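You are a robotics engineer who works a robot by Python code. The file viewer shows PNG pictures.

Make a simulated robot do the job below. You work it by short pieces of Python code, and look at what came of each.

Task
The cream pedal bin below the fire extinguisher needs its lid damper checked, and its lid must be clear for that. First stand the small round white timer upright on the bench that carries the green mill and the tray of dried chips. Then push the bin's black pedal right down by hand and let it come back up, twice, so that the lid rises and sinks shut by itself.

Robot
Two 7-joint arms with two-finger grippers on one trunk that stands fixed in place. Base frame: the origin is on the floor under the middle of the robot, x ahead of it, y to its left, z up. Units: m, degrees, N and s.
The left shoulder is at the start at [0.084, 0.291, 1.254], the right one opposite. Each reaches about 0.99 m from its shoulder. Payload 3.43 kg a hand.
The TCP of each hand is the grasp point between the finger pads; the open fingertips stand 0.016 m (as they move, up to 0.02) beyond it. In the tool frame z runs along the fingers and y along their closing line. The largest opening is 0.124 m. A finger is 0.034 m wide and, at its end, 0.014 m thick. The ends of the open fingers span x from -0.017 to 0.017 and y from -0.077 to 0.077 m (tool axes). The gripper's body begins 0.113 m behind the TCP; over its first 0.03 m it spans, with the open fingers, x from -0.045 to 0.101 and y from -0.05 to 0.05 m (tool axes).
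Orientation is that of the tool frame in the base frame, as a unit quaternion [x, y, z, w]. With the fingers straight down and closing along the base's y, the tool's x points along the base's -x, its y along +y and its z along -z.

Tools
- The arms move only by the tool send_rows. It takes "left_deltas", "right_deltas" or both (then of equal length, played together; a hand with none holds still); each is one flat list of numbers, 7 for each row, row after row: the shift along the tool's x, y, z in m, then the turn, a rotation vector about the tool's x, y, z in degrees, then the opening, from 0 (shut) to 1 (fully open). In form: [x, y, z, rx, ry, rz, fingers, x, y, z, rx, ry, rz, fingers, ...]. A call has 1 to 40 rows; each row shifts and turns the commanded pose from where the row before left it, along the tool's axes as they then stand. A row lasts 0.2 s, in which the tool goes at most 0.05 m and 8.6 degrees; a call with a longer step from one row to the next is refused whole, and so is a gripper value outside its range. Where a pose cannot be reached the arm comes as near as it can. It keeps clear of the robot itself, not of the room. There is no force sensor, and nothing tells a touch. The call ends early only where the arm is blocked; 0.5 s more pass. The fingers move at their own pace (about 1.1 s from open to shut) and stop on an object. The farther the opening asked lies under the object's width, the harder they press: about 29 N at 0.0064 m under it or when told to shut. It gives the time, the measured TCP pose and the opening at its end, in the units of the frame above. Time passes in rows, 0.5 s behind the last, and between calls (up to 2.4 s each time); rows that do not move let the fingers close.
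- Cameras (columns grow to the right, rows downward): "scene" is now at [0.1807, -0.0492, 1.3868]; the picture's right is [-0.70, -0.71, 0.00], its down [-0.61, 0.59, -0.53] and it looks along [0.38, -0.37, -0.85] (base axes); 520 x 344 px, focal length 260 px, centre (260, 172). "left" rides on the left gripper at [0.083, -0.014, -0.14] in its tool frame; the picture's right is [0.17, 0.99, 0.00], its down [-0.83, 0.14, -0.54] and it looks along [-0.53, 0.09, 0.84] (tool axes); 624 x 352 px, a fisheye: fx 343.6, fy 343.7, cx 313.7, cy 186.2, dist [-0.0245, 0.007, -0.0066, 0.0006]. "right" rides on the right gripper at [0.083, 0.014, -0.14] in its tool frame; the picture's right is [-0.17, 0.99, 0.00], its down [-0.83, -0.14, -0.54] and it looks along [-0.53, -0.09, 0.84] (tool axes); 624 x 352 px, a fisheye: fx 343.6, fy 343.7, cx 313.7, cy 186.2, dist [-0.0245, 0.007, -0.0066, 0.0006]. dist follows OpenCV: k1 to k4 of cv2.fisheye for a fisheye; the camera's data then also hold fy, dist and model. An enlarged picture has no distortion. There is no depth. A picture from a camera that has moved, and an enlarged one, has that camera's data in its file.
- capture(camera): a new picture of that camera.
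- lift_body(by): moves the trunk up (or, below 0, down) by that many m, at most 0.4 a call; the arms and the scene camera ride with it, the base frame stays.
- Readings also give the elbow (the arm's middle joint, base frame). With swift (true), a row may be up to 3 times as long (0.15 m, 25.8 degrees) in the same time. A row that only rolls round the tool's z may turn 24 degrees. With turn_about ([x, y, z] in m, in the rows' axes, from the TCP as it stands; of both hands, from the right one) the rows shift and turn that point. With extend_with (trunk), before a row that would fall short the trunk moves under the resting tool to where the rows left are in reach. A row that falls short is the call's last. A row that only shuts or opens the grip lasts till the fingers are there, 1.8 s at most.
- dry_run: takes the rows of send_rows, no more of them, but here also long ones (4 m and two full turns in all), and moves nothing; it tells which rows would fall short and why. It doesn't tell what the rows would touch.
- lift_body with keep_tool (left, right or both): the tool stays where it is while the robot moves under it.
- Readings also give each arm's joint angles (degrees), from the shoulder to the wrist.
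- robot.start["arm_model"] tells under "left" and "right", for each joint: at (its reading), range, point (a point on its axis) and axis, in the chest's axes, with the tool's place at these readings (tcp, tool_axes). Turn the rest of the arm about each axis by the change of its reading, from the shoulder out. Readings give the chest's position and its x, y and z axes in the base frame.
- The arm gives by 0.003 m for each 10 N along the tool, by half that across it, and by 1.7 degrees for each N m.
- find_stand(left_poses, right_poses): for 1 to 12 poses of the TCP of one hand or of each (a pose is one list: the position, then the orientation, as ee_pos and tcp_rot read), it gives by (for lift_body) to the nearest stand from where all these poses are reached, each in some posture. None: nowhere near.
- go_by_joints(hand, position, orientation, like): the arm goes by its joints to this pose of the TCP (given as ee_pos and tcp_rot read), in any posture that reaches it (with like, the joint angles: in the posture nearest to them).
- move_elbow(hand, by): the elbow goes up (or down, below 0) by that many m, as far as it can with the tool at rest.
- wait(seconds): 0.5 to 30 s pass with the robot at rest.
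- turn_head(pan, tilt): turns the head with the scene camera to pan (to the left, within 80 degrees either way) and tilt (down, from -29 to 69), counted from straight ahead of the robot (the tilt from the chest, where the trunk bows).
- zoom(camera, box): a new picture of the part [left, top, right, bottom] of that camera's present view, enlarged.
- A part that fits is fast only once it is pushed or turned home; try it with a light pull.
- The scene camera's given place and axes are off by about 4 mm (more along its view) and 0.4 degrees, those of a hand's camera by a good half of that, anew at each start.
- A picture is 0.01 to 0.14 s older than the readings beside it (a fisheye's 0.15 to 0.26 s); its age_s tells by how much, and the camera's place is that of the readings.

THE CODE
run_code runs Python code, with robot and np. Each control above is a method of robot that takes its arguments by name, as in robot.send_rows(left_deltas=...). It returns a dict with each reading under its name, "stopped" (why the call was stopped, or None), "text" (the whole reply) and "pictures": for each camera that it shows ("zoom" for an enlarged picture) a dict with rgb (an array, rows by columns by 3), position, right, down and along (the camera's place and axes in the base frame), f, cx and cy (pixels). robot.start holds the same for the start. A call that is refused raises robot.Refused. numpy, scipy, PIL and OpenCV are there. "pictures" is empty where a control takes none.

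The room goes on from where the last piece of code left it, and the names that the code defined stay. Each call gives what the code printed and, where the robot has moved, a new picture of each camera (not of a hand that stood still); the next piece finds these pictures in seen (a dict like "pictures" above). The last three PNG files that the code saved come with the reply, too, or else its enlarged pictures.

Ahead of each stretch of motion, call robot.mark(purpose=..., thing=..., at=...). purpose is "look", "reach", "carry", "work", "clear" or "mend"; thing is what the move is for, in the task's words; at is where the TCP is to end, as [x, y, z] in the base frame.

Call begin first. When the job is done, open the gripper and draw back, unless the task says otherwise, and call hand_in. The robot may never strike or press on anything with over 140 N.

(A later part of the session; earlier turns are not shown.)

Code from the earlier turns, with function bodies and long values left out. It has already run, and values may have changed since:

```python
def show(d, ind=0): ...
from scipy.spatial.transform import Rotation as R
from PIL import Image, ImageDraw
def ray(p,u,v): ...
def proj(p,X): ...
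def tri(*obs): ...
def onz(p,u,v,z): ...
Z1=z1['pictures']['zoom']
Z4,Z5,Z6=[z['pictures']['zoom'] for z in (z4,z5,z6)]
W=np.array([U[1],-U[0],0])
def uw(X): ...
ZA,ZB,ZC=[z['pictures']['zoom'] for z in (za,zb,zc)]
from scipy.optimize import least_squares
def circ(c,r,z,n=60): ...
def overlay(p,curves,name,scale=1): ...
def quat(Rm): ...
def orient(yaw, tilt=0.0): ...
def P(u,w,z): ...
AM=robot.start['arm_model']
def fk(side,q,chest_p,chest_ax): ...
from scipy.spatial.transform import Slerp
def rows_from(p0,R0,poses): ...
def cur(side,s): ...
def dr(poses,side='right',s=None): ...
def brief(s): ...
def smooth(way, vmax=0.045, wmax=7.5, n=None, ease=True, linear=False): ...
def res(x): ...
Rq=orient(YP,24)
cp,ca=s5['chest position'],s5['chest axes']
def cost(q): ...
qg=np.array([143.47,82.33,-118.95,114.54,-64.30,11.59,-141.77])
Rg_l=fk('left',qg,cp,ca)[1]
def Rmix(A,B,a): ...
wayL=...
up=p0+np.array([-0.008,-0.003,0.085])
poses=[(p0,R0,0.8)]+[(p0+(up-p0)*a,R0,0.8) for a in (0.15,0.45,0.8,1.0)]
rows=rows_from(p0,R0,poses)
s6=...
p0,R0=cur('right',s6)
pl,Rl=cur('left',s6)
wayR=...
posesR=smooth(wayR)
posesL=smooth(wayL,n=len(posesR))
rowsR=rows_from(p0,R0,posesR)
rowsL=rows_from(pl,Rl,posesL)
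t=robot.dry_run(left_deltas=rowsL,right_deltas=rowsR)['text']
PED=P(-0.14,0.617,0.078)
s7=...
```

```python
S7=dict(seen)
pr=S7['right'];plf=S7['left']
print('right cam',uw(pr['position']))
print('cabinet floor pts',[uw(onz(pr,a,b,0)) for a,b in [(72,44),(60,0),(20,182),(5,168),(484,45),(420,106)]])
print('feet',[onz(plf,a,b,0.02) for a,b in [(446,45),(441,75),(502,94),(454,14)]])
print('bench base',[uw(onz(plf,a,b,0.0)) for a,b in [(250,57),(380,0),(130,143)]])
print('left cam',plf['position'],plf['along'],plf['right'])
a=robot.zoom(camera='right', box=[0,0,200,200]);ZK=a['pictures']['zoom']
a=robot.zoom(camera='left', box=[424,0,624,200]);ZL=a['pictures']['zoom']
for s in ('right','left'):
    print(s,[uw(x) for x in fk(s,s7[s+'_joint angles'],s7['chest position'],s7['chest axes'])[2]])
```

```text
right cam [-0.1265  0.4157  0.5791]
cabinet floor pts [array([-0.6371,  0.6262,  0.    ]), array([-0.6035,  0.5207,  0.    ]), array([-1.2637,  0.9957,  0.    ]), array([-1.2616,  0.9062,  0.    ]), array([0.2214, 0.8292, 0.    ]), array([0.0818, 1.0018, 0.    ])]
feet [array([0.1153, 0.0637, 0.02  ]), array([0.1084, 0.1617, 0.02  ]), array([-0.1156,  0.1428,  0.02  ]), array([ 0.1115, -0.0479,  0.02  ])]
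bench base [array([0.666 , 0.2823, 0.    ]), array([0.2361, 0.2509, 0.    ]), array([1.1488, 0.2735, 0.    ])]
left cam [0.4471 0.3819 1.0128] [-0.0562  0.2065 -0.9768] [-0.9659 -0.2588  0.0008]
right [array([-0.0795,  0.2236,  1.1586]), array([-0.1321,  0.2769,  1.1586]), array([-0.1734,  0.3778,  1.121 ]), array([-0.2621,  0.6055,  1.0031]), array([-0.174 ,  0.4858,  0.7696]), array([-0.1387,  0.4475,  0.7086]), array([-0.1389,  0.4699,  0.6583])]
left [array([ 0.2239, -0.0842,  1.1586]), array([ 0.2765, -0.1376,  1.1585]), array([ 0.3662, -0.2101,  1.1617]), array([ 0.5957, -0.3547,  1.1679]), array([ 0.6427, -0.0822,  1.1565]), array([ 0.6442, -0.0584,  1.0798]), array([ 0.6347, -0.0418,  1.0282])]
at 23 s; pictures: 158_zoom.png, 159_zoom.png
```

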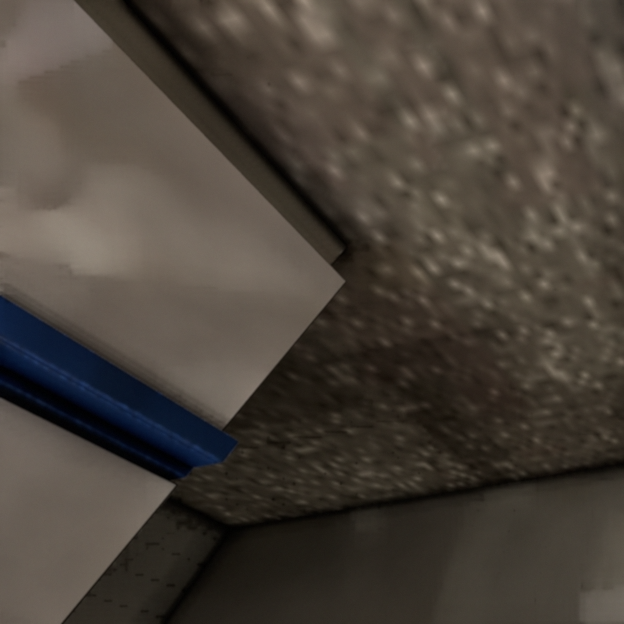

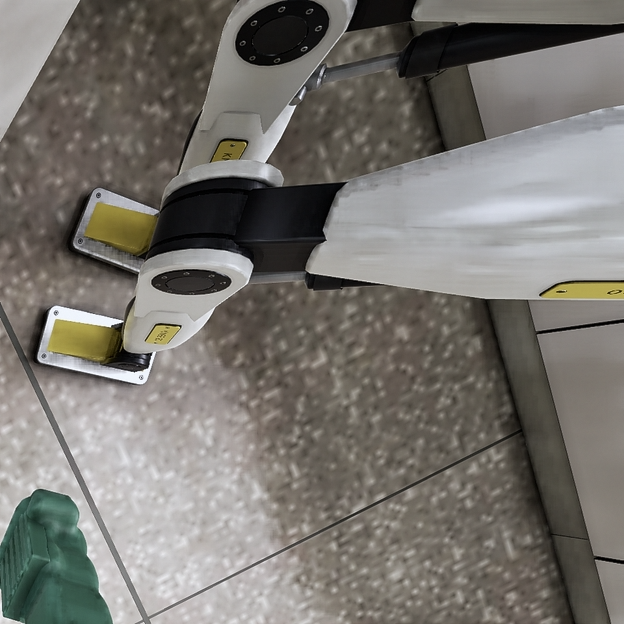

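```python
for a,b in [(420,50),(445,150),(487,310),(522,433),(560,620)]:
    X=onz(ZL,a,b,0);print(X,uw(X))
for z in (0.4,0.45,0.5,0.55):
    print(z,'knees',onz(ZL,190,270,z),onz(ZL,283,32,z))
for z in (0.6,0.7,0.8):
    print(z,'thigh',onz(ZL,620,200,z),onz(plf,623,45,z))
for z in (0.05,0.1,0.3,0.4):
    print(z,uw(onz(ZK,345,282,z)),uw(onz(ZK,237,443,z)))
print(uw(onz(ZK,345,250,0)),uw(onz(ZK,130,0,0)))
a=robot.zoom(camera='left', box=[520,0,624,104]);ZM=a['pictures']['zoom']
```

```text
[-0.3738 -0.508   0.    ] [-0.6228  0.0993  0.    ]
[-0.4956 -0.382   0.    ] [-0.6211 -0.076   0.    ]
[-0.7152 -0.1598  0.    ] [-0.6215 -0.3883  0.    ]
[-0.91    0.0305  0.    ] [-0.6266 -0.6606  0.    ]
[-1.2168  0.3709  0.    ] [-0.606  -1.1184  0.    ]
0.4 knees [0.0992 0.1049 0.4   ] [ 0.0983 -0.1334  0.4   ]
0.45 knees [0.1276 0.1275 0.45  ] [ 0.1268 -0.0913  0.45  ]
0.5 knees [0.1559 0.1501 0.5   ] [ 0.1552 -0.0493  0.5   ]
0.55 knees [0.1843 0.1727 0.55  ] [ 0.1837 -0.0072  0.55  ]
0.6 thigh [-0.0826  0.0658  0.6   ] [-0.0326  0.0861  0.6   ]
0.7 thigh [0.0457 0.1424 0.7   ] [0.0836 0.1578 0.7   ]
0.8 thigh [0.174  0.2189 0.8   ] [0.1998 0.2294 0.8   ]
0.05 [-0.6013  0.6197  0.05  ] [-0.9488  0.791   0.05  ]
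0.1 [-0.5564  0.6004  0.1   ] [-0.8711  0.7555  0.1   ]
0.3 [-0.3769  0.5233  0.3   ] [-0.5603  0.6136  0.3   ]
0.4 [-0.2872  0.4847  0.4   ] [-0.4048  0.5427  0.4   ]
[-0.6149  0.6085  0.    ] [-0.6083  0.4211  0.    ]
at 23 s; pictures: 160_zoom.png
```

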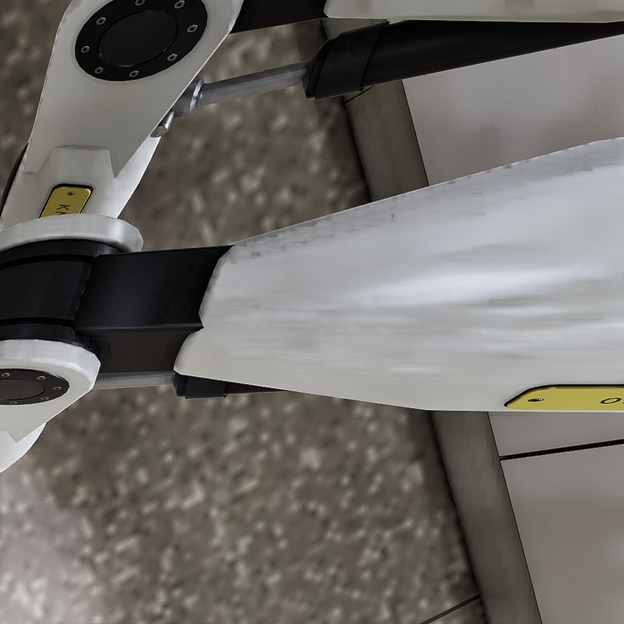

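```python
rngR=np.array(AM['right']['range'])
def ik(side,p,Rm,q0,cp,ca):
    rng=np.array(AM[side]['range'])
    def r(q):
        a,b,_=fk(side,q,cp,ca)
        return np.r_[(a-p)*100,R.from_matrix(b.T@Rm).as_rotvec()*20,(q-q0)*1e-3]
    o=least_squares(r,np.clip(q0,rng[:,0]+.1,rng[:,1]-.1),bounds=(rng[:,0],rng[:,1]));return o.x,np.linalg.norm(o.fun[:6])
for d in (0.22,0.25,0.28,0.30):
    b=np.radians(35.2+4.5*d/0.1);cpp=np.array([0.084+0.013*d/0.1,0,1.170-0.94*d]);caa=[[np.cos(b),0,-np.sin(b)],[0,1,0],[np.sin(b),0,np.cos(b)]]
    q,e=ik('right',P(-0.14,0.617,0.03),Rq,np.array(s7['right_joint angles']),cpp,caa)
    print(d,q.round(1),round(e,3),[uw(x).round(3) for x in fk('right',q,cpp,caa)[2][3:]])
```

```text
0.22 [  64.2   26.8 -123.3   31.     4.4  -21.7  163.5] 0.001 [array([-0.148,  0.473,  0.607]), array([-0.148,  0.513,  0.333]), array([-0.14 ,  0.517,  0.254]), array([-0.14 ,  0.54 ,  0.204])]
0.25 [  70.4   34.4 -124.5   47.8    5.1  -29.8  161.2] 0.0 [array([-0.164,  0.521,  0.609]), array([-0.153,  0.523,  0.333]), array([-0.14 ,  0.517,  0.254]), array([-0.14 ,  0.54 ,  0.204])]
0.28 [  75.3   39.8 -125.6   59.3    5.9  -35.   159.1] 0.0 [array([-0.177,  0.552,  0.606]), array([-0.156,  0.53 ,  0.331]), array([-0.14 ,  0.517,  0.254]), array([-0.14 ,  0.54 ,  0.204])]
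0.3 [  78.3   43.  -126.3   65.7    6.4  -37.9  157.6] 0.0 [array([-0.185,  0.568,  0.604]), array([-0.159,  0.533,  0.33 ]), array([-0.14 ,  0.517,  0.254]), array([-0.14 ,  0.54 ,  0.204])]
at 23 s; pictures: none, as the robot has not moved
```

```python
robot.mark(purpose='reach',thing="bin's black pedal",at=PED.tolist())
s8=robot.lift_body(by=-0.25);brief(s8)
print(uw(np.array(s8['right_ee_pos'])),uw(np.array(s8['left_ee_pos'])))
```

```text
clock: 26.9
left_ee_pos: [0.4396, 0.4095, 0.6004]
left_tcp_rot: [0.728, -0.662, 0.146, 0.095]
left_width: 0.124
left_joint angles: [90.5, 94.7, -44.0, 138.0, -69.4, 11.8, -127.7]
left_elbow: [0.1789, 0.6784, 0.921]
right_ee_pos: [0.2845, -0.4899, 0.2345]
right_tcp_rot: [0.378, 0.902, -0.081, 0.193]
right_width: 0.0
right_joint angles: [29.9, 66.3, -68.4, 113.0, 30.8, -56.6, 102.3]
right_elbow: [0.1275, -0.6277, 0.7192]
trunk travel left (down, up): [-0.06, 0.531]
chest position: [0.1563, 0.0008, 0.9108]
chest axes: [[0.6813, 0.0, -0.732], [0.0, 1.0, 0.0], [0.732, 0.0, 0.6813]]
head pan, tilt: [-44.4, 58.1]
[-0.1414  0.5486  0.2345] [0.6005 0.017  0.6004]
at 27 s; pictures: scene, right, left
```

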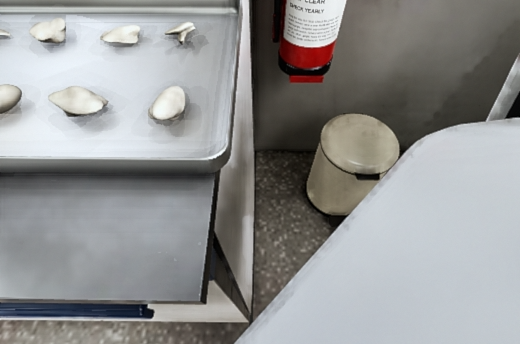

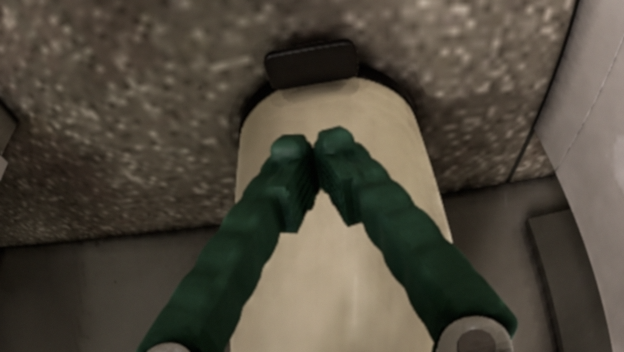

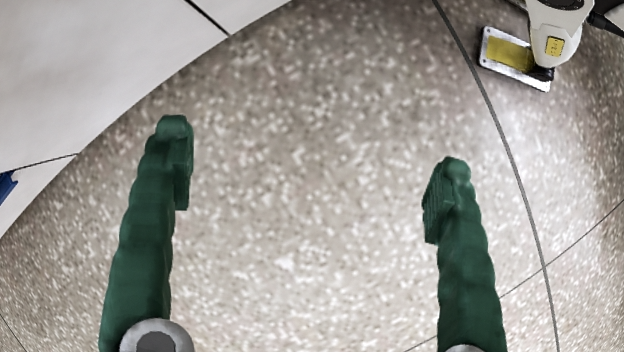

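```python
S8=dict(seen);print(S8['scene']['position'])
def bright(p,name,g=0.6):
    a=np.array(p['rgb']).astype(float)/255;Image.fromarray((a**g*255).astype(np.uint8)).save(name)
a=robot.zoom(camera='right', box=[240,10,400,130]);ZN=a['pictures']['zoom']
a=robot.zoom(camera='scene', box=[290,100,410,230]);ZO=a['pictures']['zoom']
bright(ZN,'a.png',0.5);bright(ZO,'b.png');bright(Z1,'c.png',0.5)
```

```text
[ 0.2931 -0.0493  1.0122]
at 27 s; pictures: a.png, b.png, c.png
```

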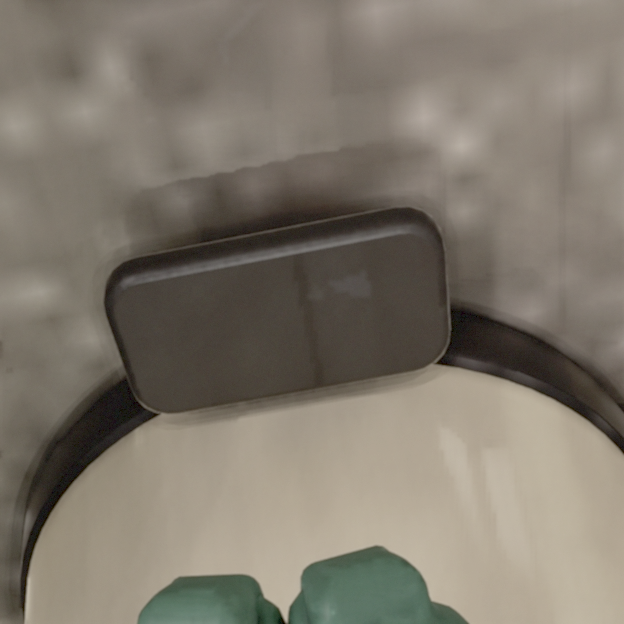

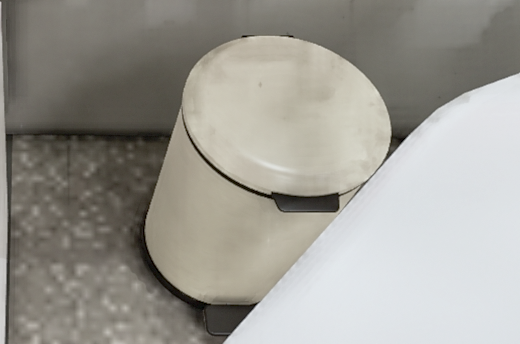

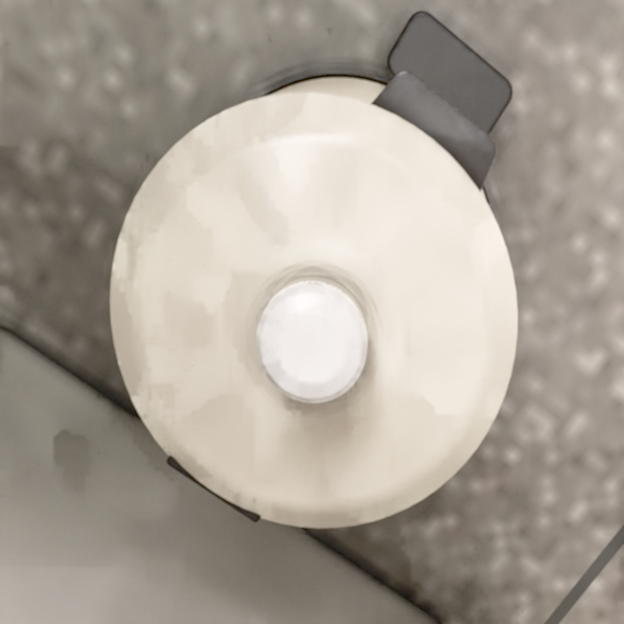

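```python
for z in (0.04,0.045,0.05,0.055,0.06):
    print(z)
    print('  ZN front top',uw(onz(ZN,270,252,z)),'back',uw(onz(ZN,300,390,z)),'left',uw(onz(ZN,117,340,z)),'right',uw(onz(ZN,449,295,z)))
    print('  Z1 front',uw(onz(Z1,470,47,z)),'left',uw(onz(Z1,402,35,z)),'right',uw(onz(Z1,500,116,z)))
    print('  ZC front',uw(onz(ZC,440,75,z)),'back',uw(onz(ZC,360,128,z)),'right',uw(onz(ZC,468,186,z)))
    print('  ZO right',uw(onz(ZO,205,320,z)),'front',uw(onz(ZO,222,333,z)),'back',uw(onz(ZO,230,305,z)))
for z in (0.02,0.03): print('ring',[uw(onz(ZN,a,b,z)) for a,b in [(155,415),(80,467),(30,555),(440,364),(540,390),(620,448)]])
print('ring bottom',[uw(onz(ZN,a,b,0)) for a,b in [(125,378),(60,435),(25,510),(455,305),(550,340),(620,400)]])
```

```text
0.04
  ZN front top [-0.1417  0.6046  0.04  ] back [-0.1404  0.6515  0.04  ] left [-0.1891  0.6232  0.04  ] right [-0.0945  0.6276  0.04  ]
  Z1 front [-0.1424  0.5943  0.04  ] left [-0.1885  0.6182  0.04  ] right [-0.0963  0.6168  0.04  ]
  ZC front [-0.133   0.6016  0.04  ] back [-0.1405  0.6501  0.04  ] right [-0.0931  0.6249  0.04  ]
  ZO right [-0.0928  0.6226  0.04  ] front [-0.1153  0.6028  0.04  ] back [-0.1334  0.6471  0.04  ]
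0.045
  ZN front top [-0.1415  0.6013  0.045 ] back [-0.1402  0.6474  0.045 ] left [-0.1881  0.6196  0.045 ] right [-0.0951  0.6239  0.045 ]
  Z1 front [-0.1426  0.5943  0.045 ] left [-0.1885  0.6181  0.045 ] right [-0.0966  0.6168  0.045 ]
  ZC front [-0.132   0.6003  0.045 ] back [-0.1394  0.6486  0.045 ] right [-0.0923  0.6235  0.045 ]
  ZO right [-0.0914  0.6206  0.045 ] front [-0.1138  0.6009  0.045 ] back [-0.1319  0.6451  0.045 ]
0.05
  ZN front top [-0.1413  0.598   0.05  ] back [-0.1399  0.6433  0.05  ] left [-0.187  0.616  0.05 ] right [-0.0957  0.6202  0.05  ]
  Z1 front [-0.1427  0.5944  0.05  ] left [-0.1884  0.6181  0.05  ] right [-0.097   0.6167  0.05  ]
  ZC front [-0.131   0.5989  0.05  ] back [-0.1384  0.647   0.05  ] right [-0.0914  0.6221  0.05  ]
  ZO right [-0.09    0.6187  0.05  ] front [-0.1124  0.599   0.05  ] back [-0.1303  0.643   0.05  ]
0.055
  ZN front top [-0.141   0.5947  0.055 ] back [-0.1397  0.6391  0.055 ] left [-0.1859  0.6124  0.055 ] right [-0.0963  0.6165  0.055 ]
  Z1 front [-0.1429  0.5944  0.055 ] left [-0.1884  0.618   0.055 ] right [-0.0973  0.6167  0.055 ]
  ZC front [-0.1299  0.5976  0.055 ] back [-0.1373  0.6455  0.055 ] right [-0.0905  0.6206  0.055 ]
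  ZO right [-0.0886  0.6167  0.055 ] front [-0.1109  0.5972  0.055 ] back [-0.1287  0.6409  0.055 ]
0.06
  ZN front top [-0.1408  0.5914  0.06  ] back [-0.1395  0.635   0.06  ] left [-0.1849  0.6087  0.06  ] right [-0.0968  0.6128  0.06  ]
  Z1 front [-0.143   0.5945  0.06  ] left [-0.1884  0.618   0.06  ] right [-0.0977  0.6166  0.06  ]
  ZC front [-0.1289  0.5962  0.06  ] back [-0.1363  0.644   0.06  ] right [-0.0896  0.6192  0.06  ]
  ZO right [-0.0873  0.6147  0.06  ] front [-0.1094  0.5953  0.06  ] back [-0.1271  0.6388  0.06  ]
ring [array([-0.1891,  0.6681,  0.02  ]), array([-0.2193,  0.6843,  0.02  ]), array([-0.2495,  0.7214,  0.02  ]), array([-0.0961,  0.6671,  0.02  ]), array([-0.064 ,  0.6843,  0.02  ]), array([-0.0356,  0.7157,  0.02  ])]
ring [array([-0.1871,  0.6598,  0.03  ]), array([-0.2163,  0.6756,  0.03  ]), array([-0.2456,  0.7114,  0.03  ]), array([-0.0971,  0.6589,  0.03  ]), array([-0.0661,  0.6755,  0.03  ]), array([-0.0386,  0.7059,  0.03  ])]
ring bottom [array([-0.1991,  0.6673,  0.    ]), array([-0.2276,  0.6862,  0.    ]), array([-0.2514,  0.7179,  0.    ]), array([-0.0882,  0.6613,  0.    ]), array([-0.0571,  0.6814,  0.    ]), array([-0.0315,  0.7123,  0.    ])]
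at 27 s; pictures: none, as the robot has not moved
```

```python
p0,R0=cur('right',s8)
UP,WP=-0.141,0.616
print(dr([(P(UP,0.61,0.11),Rq,0),(P(UP,WP,0.08),Rq,0),(P(UP,WP,0.025),Rq,0)],s=s8))
touch=P(UP,WP,0.08)
posesA=smooth([(p0,R0,0),(P(UP,0.605,0.13),Rq,0),(touch,Rq,0)],vmax=0.035)
robot.mark(purpose='reach',thing="bin's black pedal",at=touch.tolist())
s9=robot.send_rows(right_deltas=rows_from(p0,R0,posesA));brief(s9)
print(uw(np.array(s9['right_ee_pos'])))
for s in ('right',):
    print(s,[uw(x) for x in fk(s,s9[s+'_joint angles'],s9['chest position'],s9['chest axes'])[2]])
a=robot.zoom(camera='right', box=[210,50,410,250]);ZP=a['pictures']['zoom'];bright(ZP,'a.png',0.5)
```

```text
every row is in reach
clock: 28.8
left_ee_pos: [0.4394, 0.4097, 0.5999]
left_tcp_rot: [0.728, -0.662, 0.146, 0.095]
left_width: 0.124
left_joint angles: [90.5, 94.7, -44.0, 138.0, -69.4, 11.9, -127.6]
left_elbow: [0.1823, 0.676, 0.9183]
right_ee_pos: [0.3304, -0.5355, 0.0792]
right_tcp_rot: [0.378, 0.902, -0.08, 0.194]
right_width: 0.0
right_joint angles: [38.1, 49.2, -63.1, 75.6, 12.5, -37.3, 110.1]
right_elbow: [0.1401, -0.5632, 0.6248]
right joints allow a turn about the tool's z of: [140.0, -340.0]
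trunk travel left (down, up): [-0.06, 0.531]
chest position: [0.1572, 0.0006, 0.9104]
chest axes: [[0.6813, 0.0, -0.732], [0.0, 1.0, 0.0], [0.732, 0.0, 0.6813]]
head pan, tilt: [-44.4, 58.1]
[-0.1407  0.6133  0.0792]
right [array([-0.0297,  0.2734,  0.8958]), array([-0.0822,  0.3267,  0.8958]), array([-0.1519,  0.3807,  0.8213]), array([-0.2937,  0.5011,  0.6238]), array([-0.1852,  0.5024,  0.3691]), array([-0.1395,  0.5132,  0.3041]), array([-0.1395,  0.5357,  0.2539])]
at 29 s; pictures: scene, right, a.png
```

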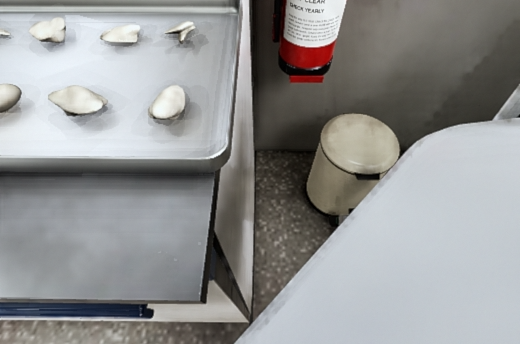

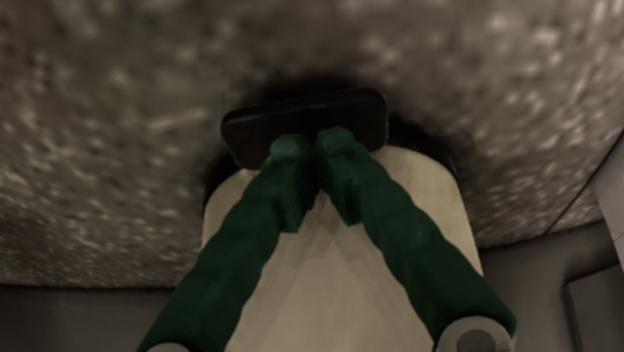

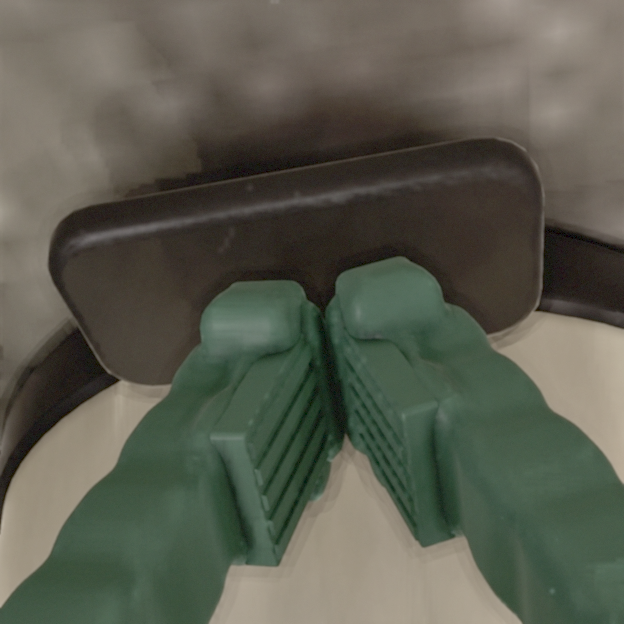

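```python
for z in (0.045,0.05,0.055):
    print(z,'ZP left',uw(onz(ZP,75,322,z)),'right',uw(onz(ZP,544,240,z)),'front',uw(onz(ZP,290,203,z)),'back',uw(onz(ZP,150,386,z)))
pc,Rc=cur('right',s9)
base9=pc.copy();cmd_dz=0.0
def press(dzs,dw=None):
    global cmd_dz
    rows=[]
    for i,d in enumerate(dzs):
        v=np.array([0,0,d])+(W*dw[i] if dw is not None else 0)
        rows+=list(Rq.T@v)+[0,0,0,0];cmd_dz+=d
    s=robot.send_rows(right_deltas=[float(x) for x in rows])
    p=np.array(s['right_ee_pos'])
    print('clock',s['clock'],'cmd z',round(base9[2]+cmd_dz,4),'meas',uw(p),'lag',round(p[2]-base9[2]-cmd_dz,4),'rot',R.from_matrix(Rc.T@cur('right',s)[1]).as_rotvec(degrees=True).round(2),'chest',s['chest position'],'width',s['right_width'],s['stopped'])
    return s
def look():
    global ZQ,ZR
    ZQ=robot.zoom(camera='right', box=[210,50,410,250])['pictures']['zoom'];bright(ZQ,'a.png',0.5)
    ZR=robot.zoom(camera='scene', box=[280,70,430,240])['pictures']['zoom'];bright(ZR,'b.png',0.7)
robot.mark(purpose='work',thing="bin's black pedal",at=P(UP,WP,0.045).tolist())
s10=press([-0.005]*5);look()
```

```text
0.045 ZP left [-0.19    0.6212  0.045 ] right [-0.0976  0.6189  0.045 ] front [-0.1426  0.5994  0.045 ] back [-0.1821  0.6453  0.045 ]
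0.05 ZP left [-0.1875  0.6157  0.05  ] right [-0.0988  0.6134  0.05  ] front [-0.142   0.5947  0.05  ] back [-0.1799  0.6388  0.05  ]
0.055 ZP left [-0.1851  0.6102  0.055 ] right [-0.0999  0.608   0.055 ] front [-0.1414  0.59    0.055 ] back [-0.1778  0.6323  0.055 ]
clock 30.2 cmd z 0.0542 meas [-0.1412  0.6138  0.0581] lag 0.0039 rot [ 0.19  0.16 -0.04] chest [0.1559, -0.0001, 0.9104] width 0.0 None
at 30 s; pictures: scene, right, a.png, b.png
```

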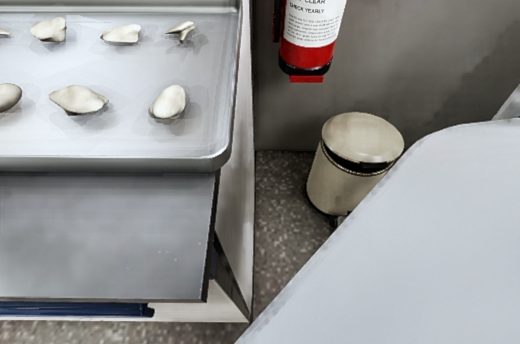

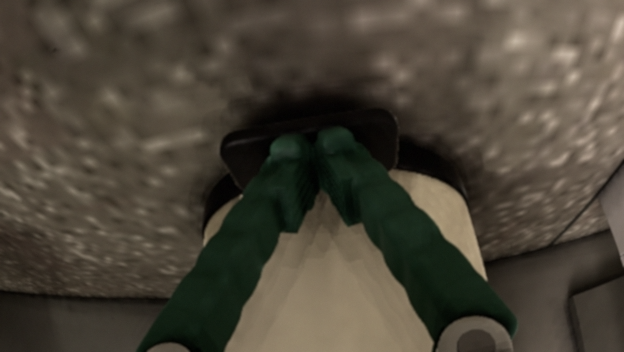

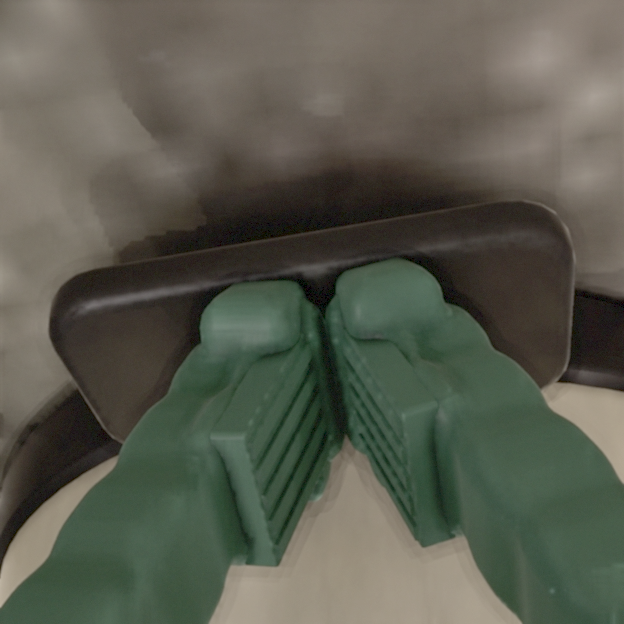

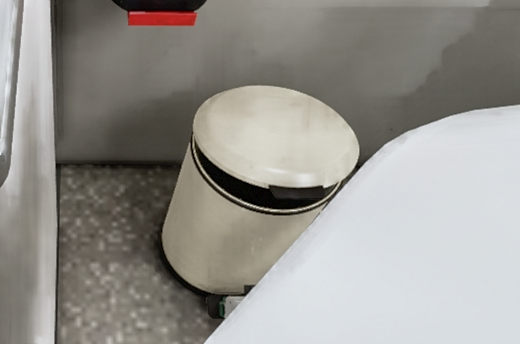

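```python
def ped(p,pts,zs):
    for z in zs:
        X=[uw(onz(p,a,b,z)) for a,b in pts]
        print(z,'width',round(np.linalg.norm(X[0]-X[1]),4),[x[:2] for x in X])
print('ZN');ped(ZN,[(110,325),(447,265),(270,252),(270,228)],(0.044,0.048,0.052))
print('ZP');ped(ZP,[(58,290),(544,205),(290,203),(290,168)],(0.044,0.048,0.052))
print('ZQ');ped(ZQ,[(57,348),(575,270),(300,272),(300,233)],(0.032,0.036,0.040,0.044))
p,Rm=cur('right',s10)
for xx,zz in ((0.017,0.016),(0.012,0.02),(-0.012,0.02),(-0.017,0.016)):
    X=p+Rm@np.array([xx,0.008,zz]);print(uw(X),proj(ZQ,X))
# lid angle
H=P(-0.14,0.89,0.362)
def lidang(p,u,v,rad=0.26):
    best=min(((np.linalg.norm(proj(p,H+rad*(-W*np.cos(a)+np.array([0,0,np.sin(a)])))-[u,v]),np.degrees(a)) for a in np.radians(np.arange(-5,100,0.25))))
    return best
print(lidang(ZO,308,211),lidang(ZR,297,198))
```

```text
ZN
0.044 width 0.0937 [array([-0.1888,  0.6152]), array([-0.0952,  0.6152]), array([-0.1415,  0.6019]), array([-0.1404,  0.5952])]
0.048 width 0.0923 [array([-0.188 ,  0.6124]), array([-0.0956,  0.6123]), array([-0.1414,  0.5993]), array([-0.1402,  0.5926])]
0.052 width 0.091 [array([-0.1871,  0.6095]), array([-0.0961,  0.6095]), array([-0.1412,  0.5966]), array([-0.1401,  0.5901])]
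ZP
0.044 width 0.0925 [array([-0.1902,  0.6126]), array([-0.0977,  0.6108]), array([-0.1427,  0.6003]), array([-0.1413,  0.5925])]
0.048 width 0.0896 [array([-0.1883,  0.6085]), array([-0.0986,  0.6067]), array([-0.1422,  0.5966]), array([-0.1408,  0.589 ])]
0.052 width 0.0868 [array([-0.1863,  0.6044]), array([-0.0995,  0.6027]), array([-0.1417,  0.5928]), array([-0.1404,  0.5855])]
ZQ
0.032 width 0.0983 [array([-0.1936,  0.6216]), array([-0.0953,  0.6217]), array([-0.1444,  0.6111]), array([-0.1428,  0.6016])]
0.036 width 0.095 [array([-0.1914,  0.617 ]), array([-0.0964,  0.617 ]), array([-0.1439,  0.6068]), array([-0.1423,  0.5976])]
0.04 width 0.0917 [array([-0.1892,  0.6123]), array([-0.0975,  0.6124]), array([-0.1434,  0.6025]), array([-0.1418,  0.5936])]
0.044 width 0.0884 [array([-0.187 ,  0.6076]), array([-0.0986,  0.6077]), array([-0.1428,  0.5982]), array([-0.1413,  0.5896])]
[-0.1332  0.6048  0.0366] [360.3784 256.9102]
[-0.1332  0.611   0.0349] [363.809  274.3469]
[-0.1332  0.6329  0.0447] [381.9749 390.9409]
[-0.1332  0.6358  0.0504] [386.551  424.4402]
(np.float64(1.7536333332823542), np.float64(-3.0000000000000004)) (np.float64(5.382376824845792), np.float64(9.5))
at 30 s; pictures: none, as the robot has not moved
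```

```python
robot.mark(purpose='work',thing="bin's black pedal",at=P(UP,WP,0.035).tolist())
s11=press([-0.0044]*5,[0.0005]*5);look()
```

```text
clock 31.7 cmd z 0.0322 meas [-0.1427  0.6155  0.0332] lag 0.001 rot [ 0.16  0.44 -0.08] chest [0.1562, -0.0006, 0.9103] width 0.0 None
at 32 s; pictures: scene, right, a.png, b.png
```

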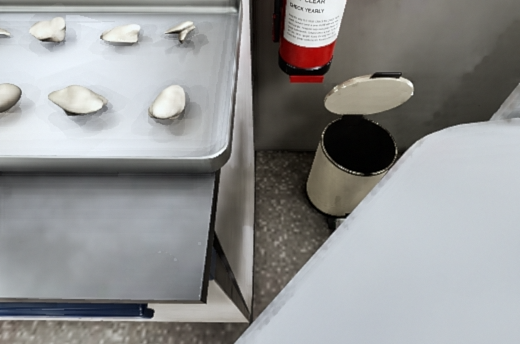

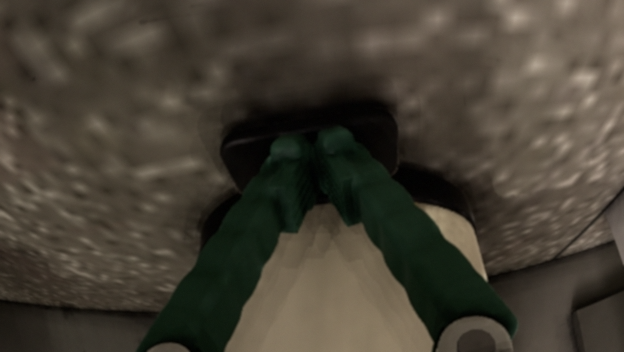

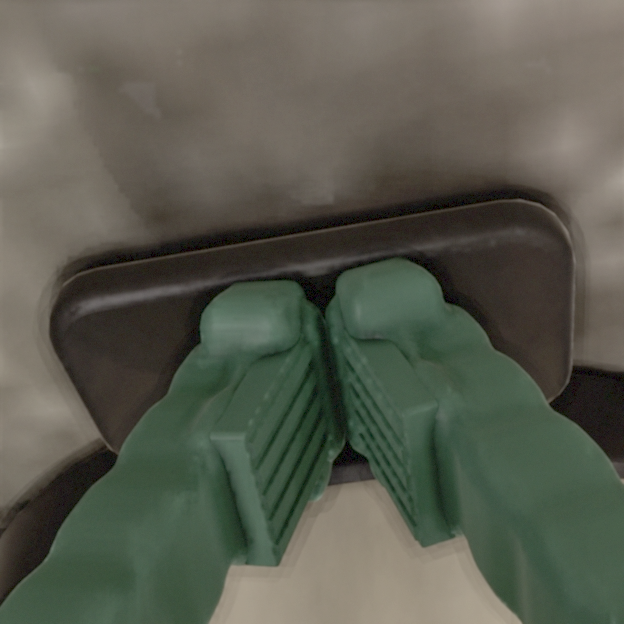

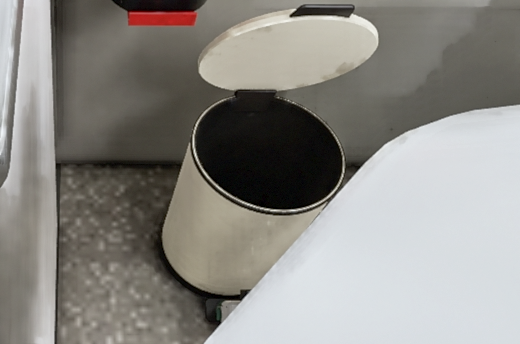

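```python
print('lid',lidang(ZR,326,7))
ZR11=ZR;ZQ11=ZQ
robot.mark(purpose='work',thing="bin's black pedal",at=P(UP,WP,0.03).tolist())
s12=press([-0.003,-0.003]);look()
```

```text
lid (np.float64(9.746829900208498), np.float64(66.5))
clock 32.4 cmd z 0.0262 meas [-0.1415  0.6159  0.0324] lag 0.0062 rot [ 0.19  0.79 -0.09] chest [0.1556, 0.0003, 0.9105] width 0.0 None
at 32 s; pictures: scene, a.png, b.png
```

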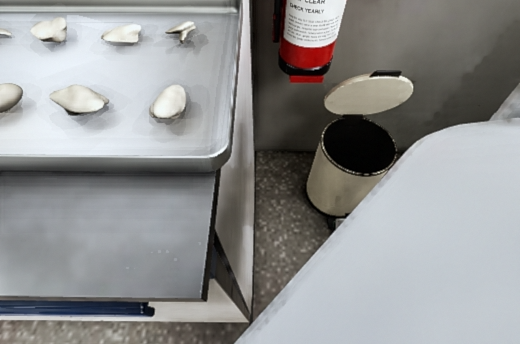

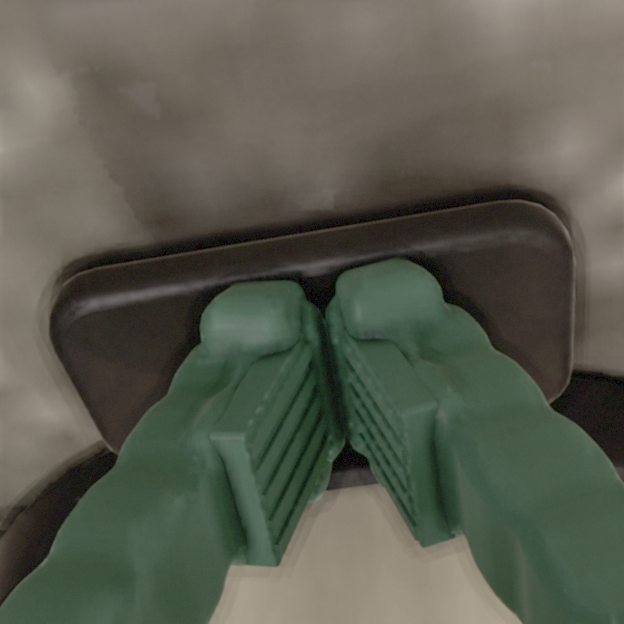

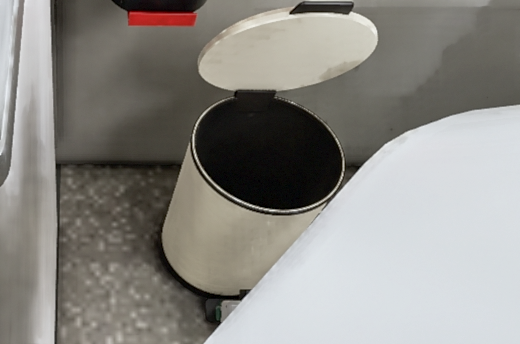

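```python
print('lid',lidang(ZR,326,4))
ped(ZQ,[(57,348),(575,270),(300,270),(300,233)],(0.004,0.008,0.012,0.016))
print('ring bottom',[uw(onz(ZQ,a,b,0)) for a,b in [(100,452),(10,540),(575,372),(620,378)]])
p,Rm=cur('right',s12)
for xx,zz in ((0.017,0.016),(0.012,0.02)):
    X=p+Rm@np.array([xx,0.008,zz]);print(uw(X))
ZR12=ZR
a=robot.zoom(camera='scene', box=[310,195,360,240])['pictures']['zoom'];bright(a,'a.png',0.5)
```

```text
lid (np.float64(9.08955994049731), np.float64(67.5))
0.004 width 0.1008 [array([-0.1952,  0.6245]), array([-0.0945,  0.6248]), array([-0.1448,  0.6135]), array([-0.1432,  0.6044])]
0.008 width 0.0975 [array([-0.1931,  0.62  ]), array([-0.0956,  0.6203]), array([-0.1443,  0.6093]), array([-0.1427,  0.6005])]
0.012 width 0.0943 [array([-0.1909,  0.6154]), array([-0.0966,  0.6157]), array([-0.1437,  0.6051]), array([-0.1422,  0.5966])]
0.016 width 0.091 [array([-0.1888,  0.6109]), array([-0.0977,  0.6112]), array([-0.1432,  0.6009]), array([-0.1417,  0.5927])]
ring bottom [array([-0.2021,  0.6677,  0.    ]), array([-0.2395,  0.7027,  0.    ]), array([-0.0915,  0.6629,  0.    ]), array([-0.0812,  0.6676,  0.    ])]
[-0.1335  0.6067  0.0109]
[-0.1335  0.6129  0.0093]
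at 32 s; pictures: a.png
```

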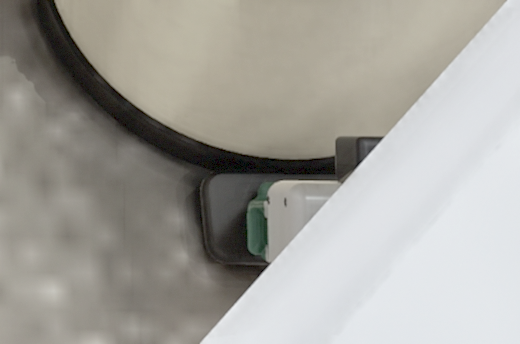

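```python
robot.mark(purpose='work',thing="bin's black pedal",at=P(UP,WP,0.085).tolist())
s13=press([0.02,0.028,0.011],[0,-0.0005,0]);look()
```

```text
clock 33.4 cmd z 0.0852 meas [-0.1421  0.6187  0.0851] lag -0.0001 rot [ 0.14  0.43 -0.18] chest [0.1571, -0.0016, 0.9111] width 0.0 None
at 34 s; pictures: scene, right, a.png, b.png
```

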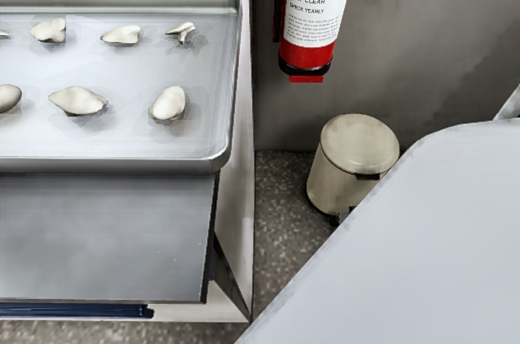

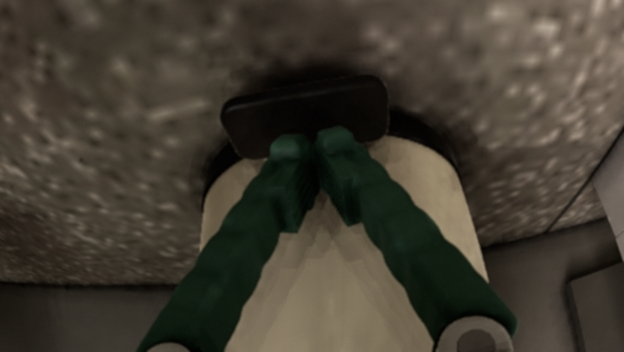

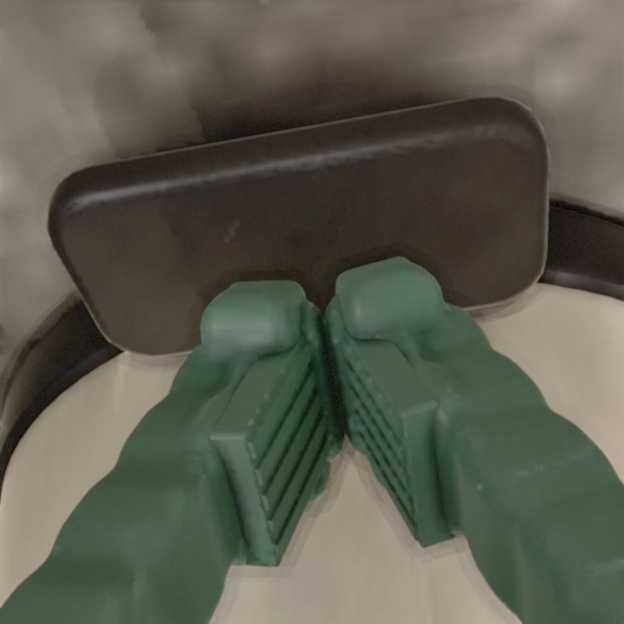

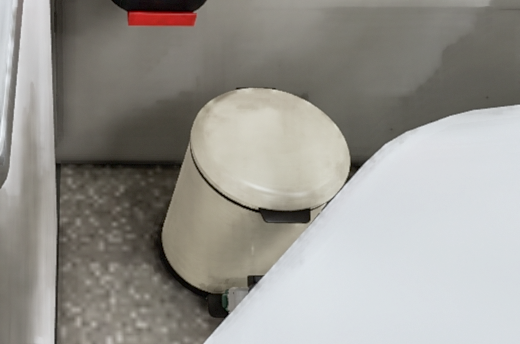

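```python
print('lid',lidang(ZR,286,222),'shut was',lidang(ZO,308,211))
ped(ZQ,[(58,260),(547,170),(290,165)],(0.044,))
robot.mark(purpose='work',thing="bin's black pedal",at=P(UP,WP,0.032).tolist())
s14=press([-0.008,-0.010,-0.009,-0.008,-0.008,-0.007,-0.005,-0.003,-0.002],[-0.001,-0.001,0,0,0.0004,0.0004,0.0004,0,0]);look()
print('lid',lidang(ZR,326,4))
```

```text
lid (np.float64(1.8809258834914844), np.float64(-3.0000000000000004)) shut was (np.float64(1.7536333332823542), np.float64(-3.0000000000000004))
0.044 width 0.0932 [array([-0.1897,  0.6166]), array([-0.0965,  0.6138]), array([-0.1418,  0.603 ])]
clock 36.0 cmd z 0.0252 meas [-0.1431  0.6166  0.0331] lag 0.0079 rot [ 0.31  0.5  -0.11] chest [0.1567, 0.0011, 0.9121] width 0.0 None
lid (np.float64(8.581864854749387), np.float64(67.5))
at 36 s; pictures: scene, right, a.png, b.png
```

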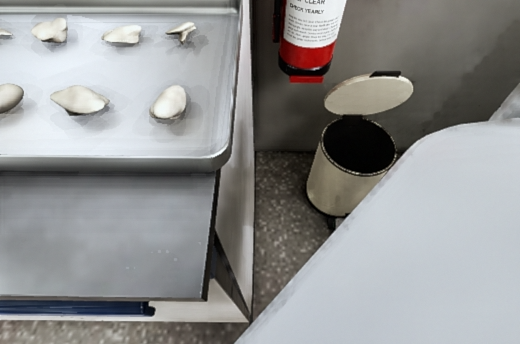

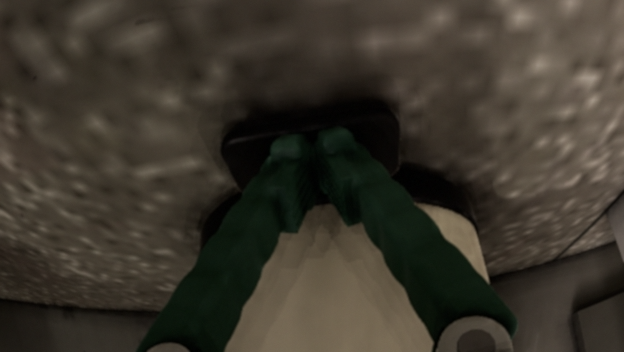

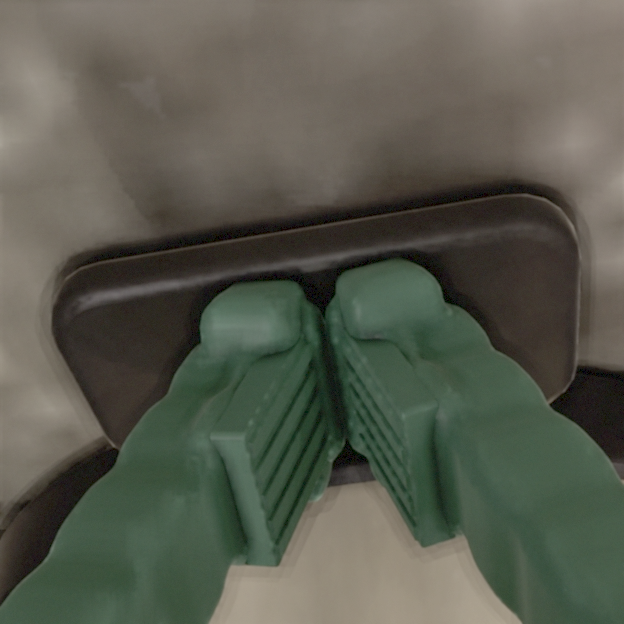

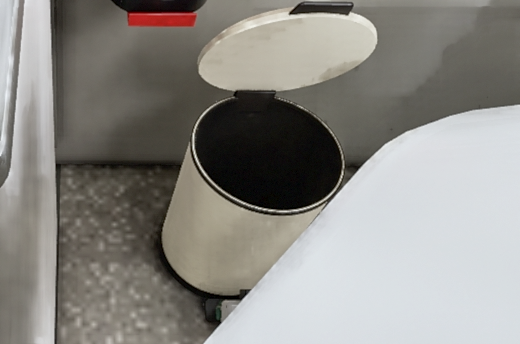

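```python
pcmd=P(UP,0.617,base9[2]+cmd_dz)
end=P(UP,0.51,0.24)
poses=[(pcmd+[0,0,0.02],Rq,0),(pcmd+[0,0,0.05],Rq,0)]+smooth([(pcmd+[0,0,0.05],Rq,0),(P(UP,0.595,0.125),Rq,0.1),(end,Rq,1)],vmax=0.035,ease=False)
poses+= [(end,Rq,1)]
rows=rows_from(pcmd,Rq,poses)
t=robot.dry_run(right_deltas=rows)['text'];print(len(poses),t)
if t.startswith('every'):
    robot.mark(purpose='clear',thing="bin's black pedal",at=end.tolist())
    s15=robot.send_rows(right_deltas=rows);brief(s15)
    ZS=robot.zoom(camera='scene', box=[290,100,410,230])['pictures']['zoom'];bright(ZS,'b.png')
    ZT=robot.zoom(camera='right', box=[240,10,400,170])['pictures']['zoom'];bright(ZT,'a.png',0.5)
```

```text
9 every row is in reach
clock: 38.1
left_ee_pos: [0.4395, 0.4086, 0.5991]
left_tcp_rot: [0.728, -0.663, 0.146, 0.095]
left_width: 0.124
left_joint angles: [90.5, 94.7, -44.1, 137.9, -69.4, 11.8, -127.7]
left_elbow: [0.1823, 0.676, 0.9183]
right_ee_pos: [0.2568, -0.461, 0.2381]
right_tcp_rot: [0.379, 0.902, -0.082, 0.189]
right_width: 0.1242
right_joint angles: [26.8, 62.3, -70.7, 114.9, 44.1, -58.1, 90.5]
right_elbow: [0.106, -0.6168, 0.6996]
right joints allow a turn about the tool's z of: [140.0, -290.0]
trunk travel left (down, up): [-0.06, 0.531]
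chest position: [0.1573, 0.0006, 0.9118]
chest axes: [[0.6815, 0.0, -0.7318], [0.0, 1.0, 0.0], [0.7318, 0.0, 0.6815]]
head pan, tilt: [-44.4, 58.1]
at 38 s; pictures: scene, right, b.png, a.png
```

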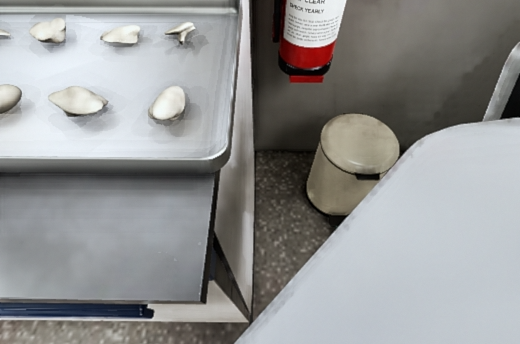

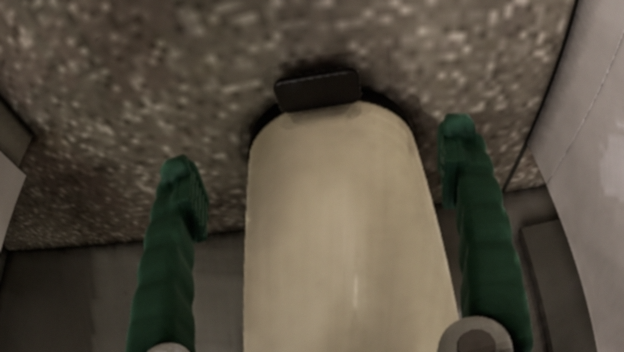

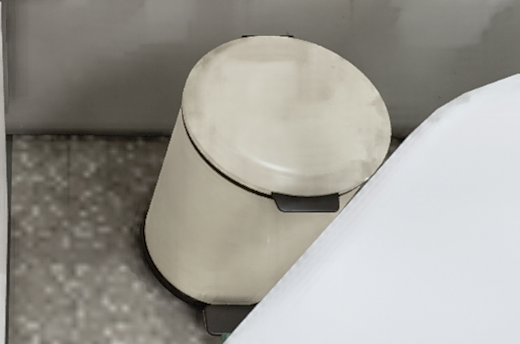

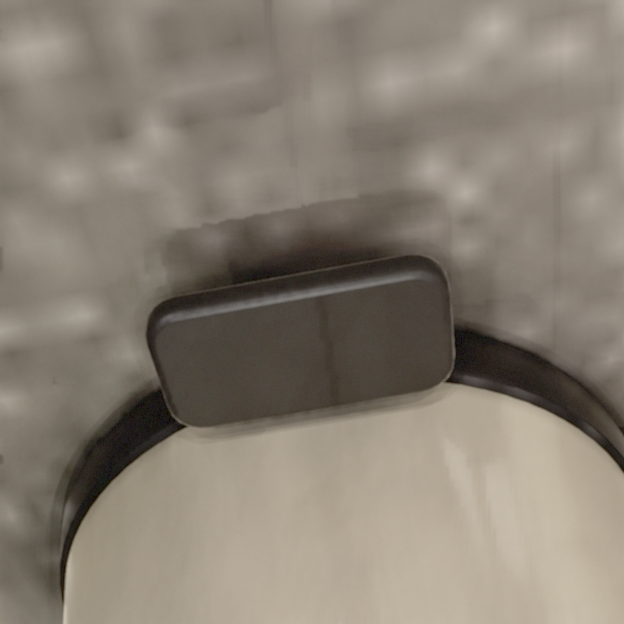

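```python
ped(ZT,[(150,350),(453,300),(290,298)],(0.044,))
sc=seen['scene']
print('chip now',onz(sc,168,103,0.894),onz(sc,181,32,0.894),'start',onz(Z5,383,142,0.894),onz(Z5,388,66,0.894))
print('timer last seen',uw(onz(S7['scene'],168,70,0.944)))
```

```text
0.044 width 0.0939 [array([-0.189 ,  0.6134]), array([-0.0951,  0.6136]), array([-0.1434,  0.603 ])]
chip now [ 0.4241 -0.0951  0.894 ] [ 0.485  -0.1484  0.894 ] start [ 0.4305 -0.0981  0.894 ] [ 0.5007 -0.1569  0.894 ]
timer last seen [0.309  0.6373 0.944 ]
at 38 s; pictures: none, as the robot has not moved
```

Request:
hand_in()

```text
Handed in.
```

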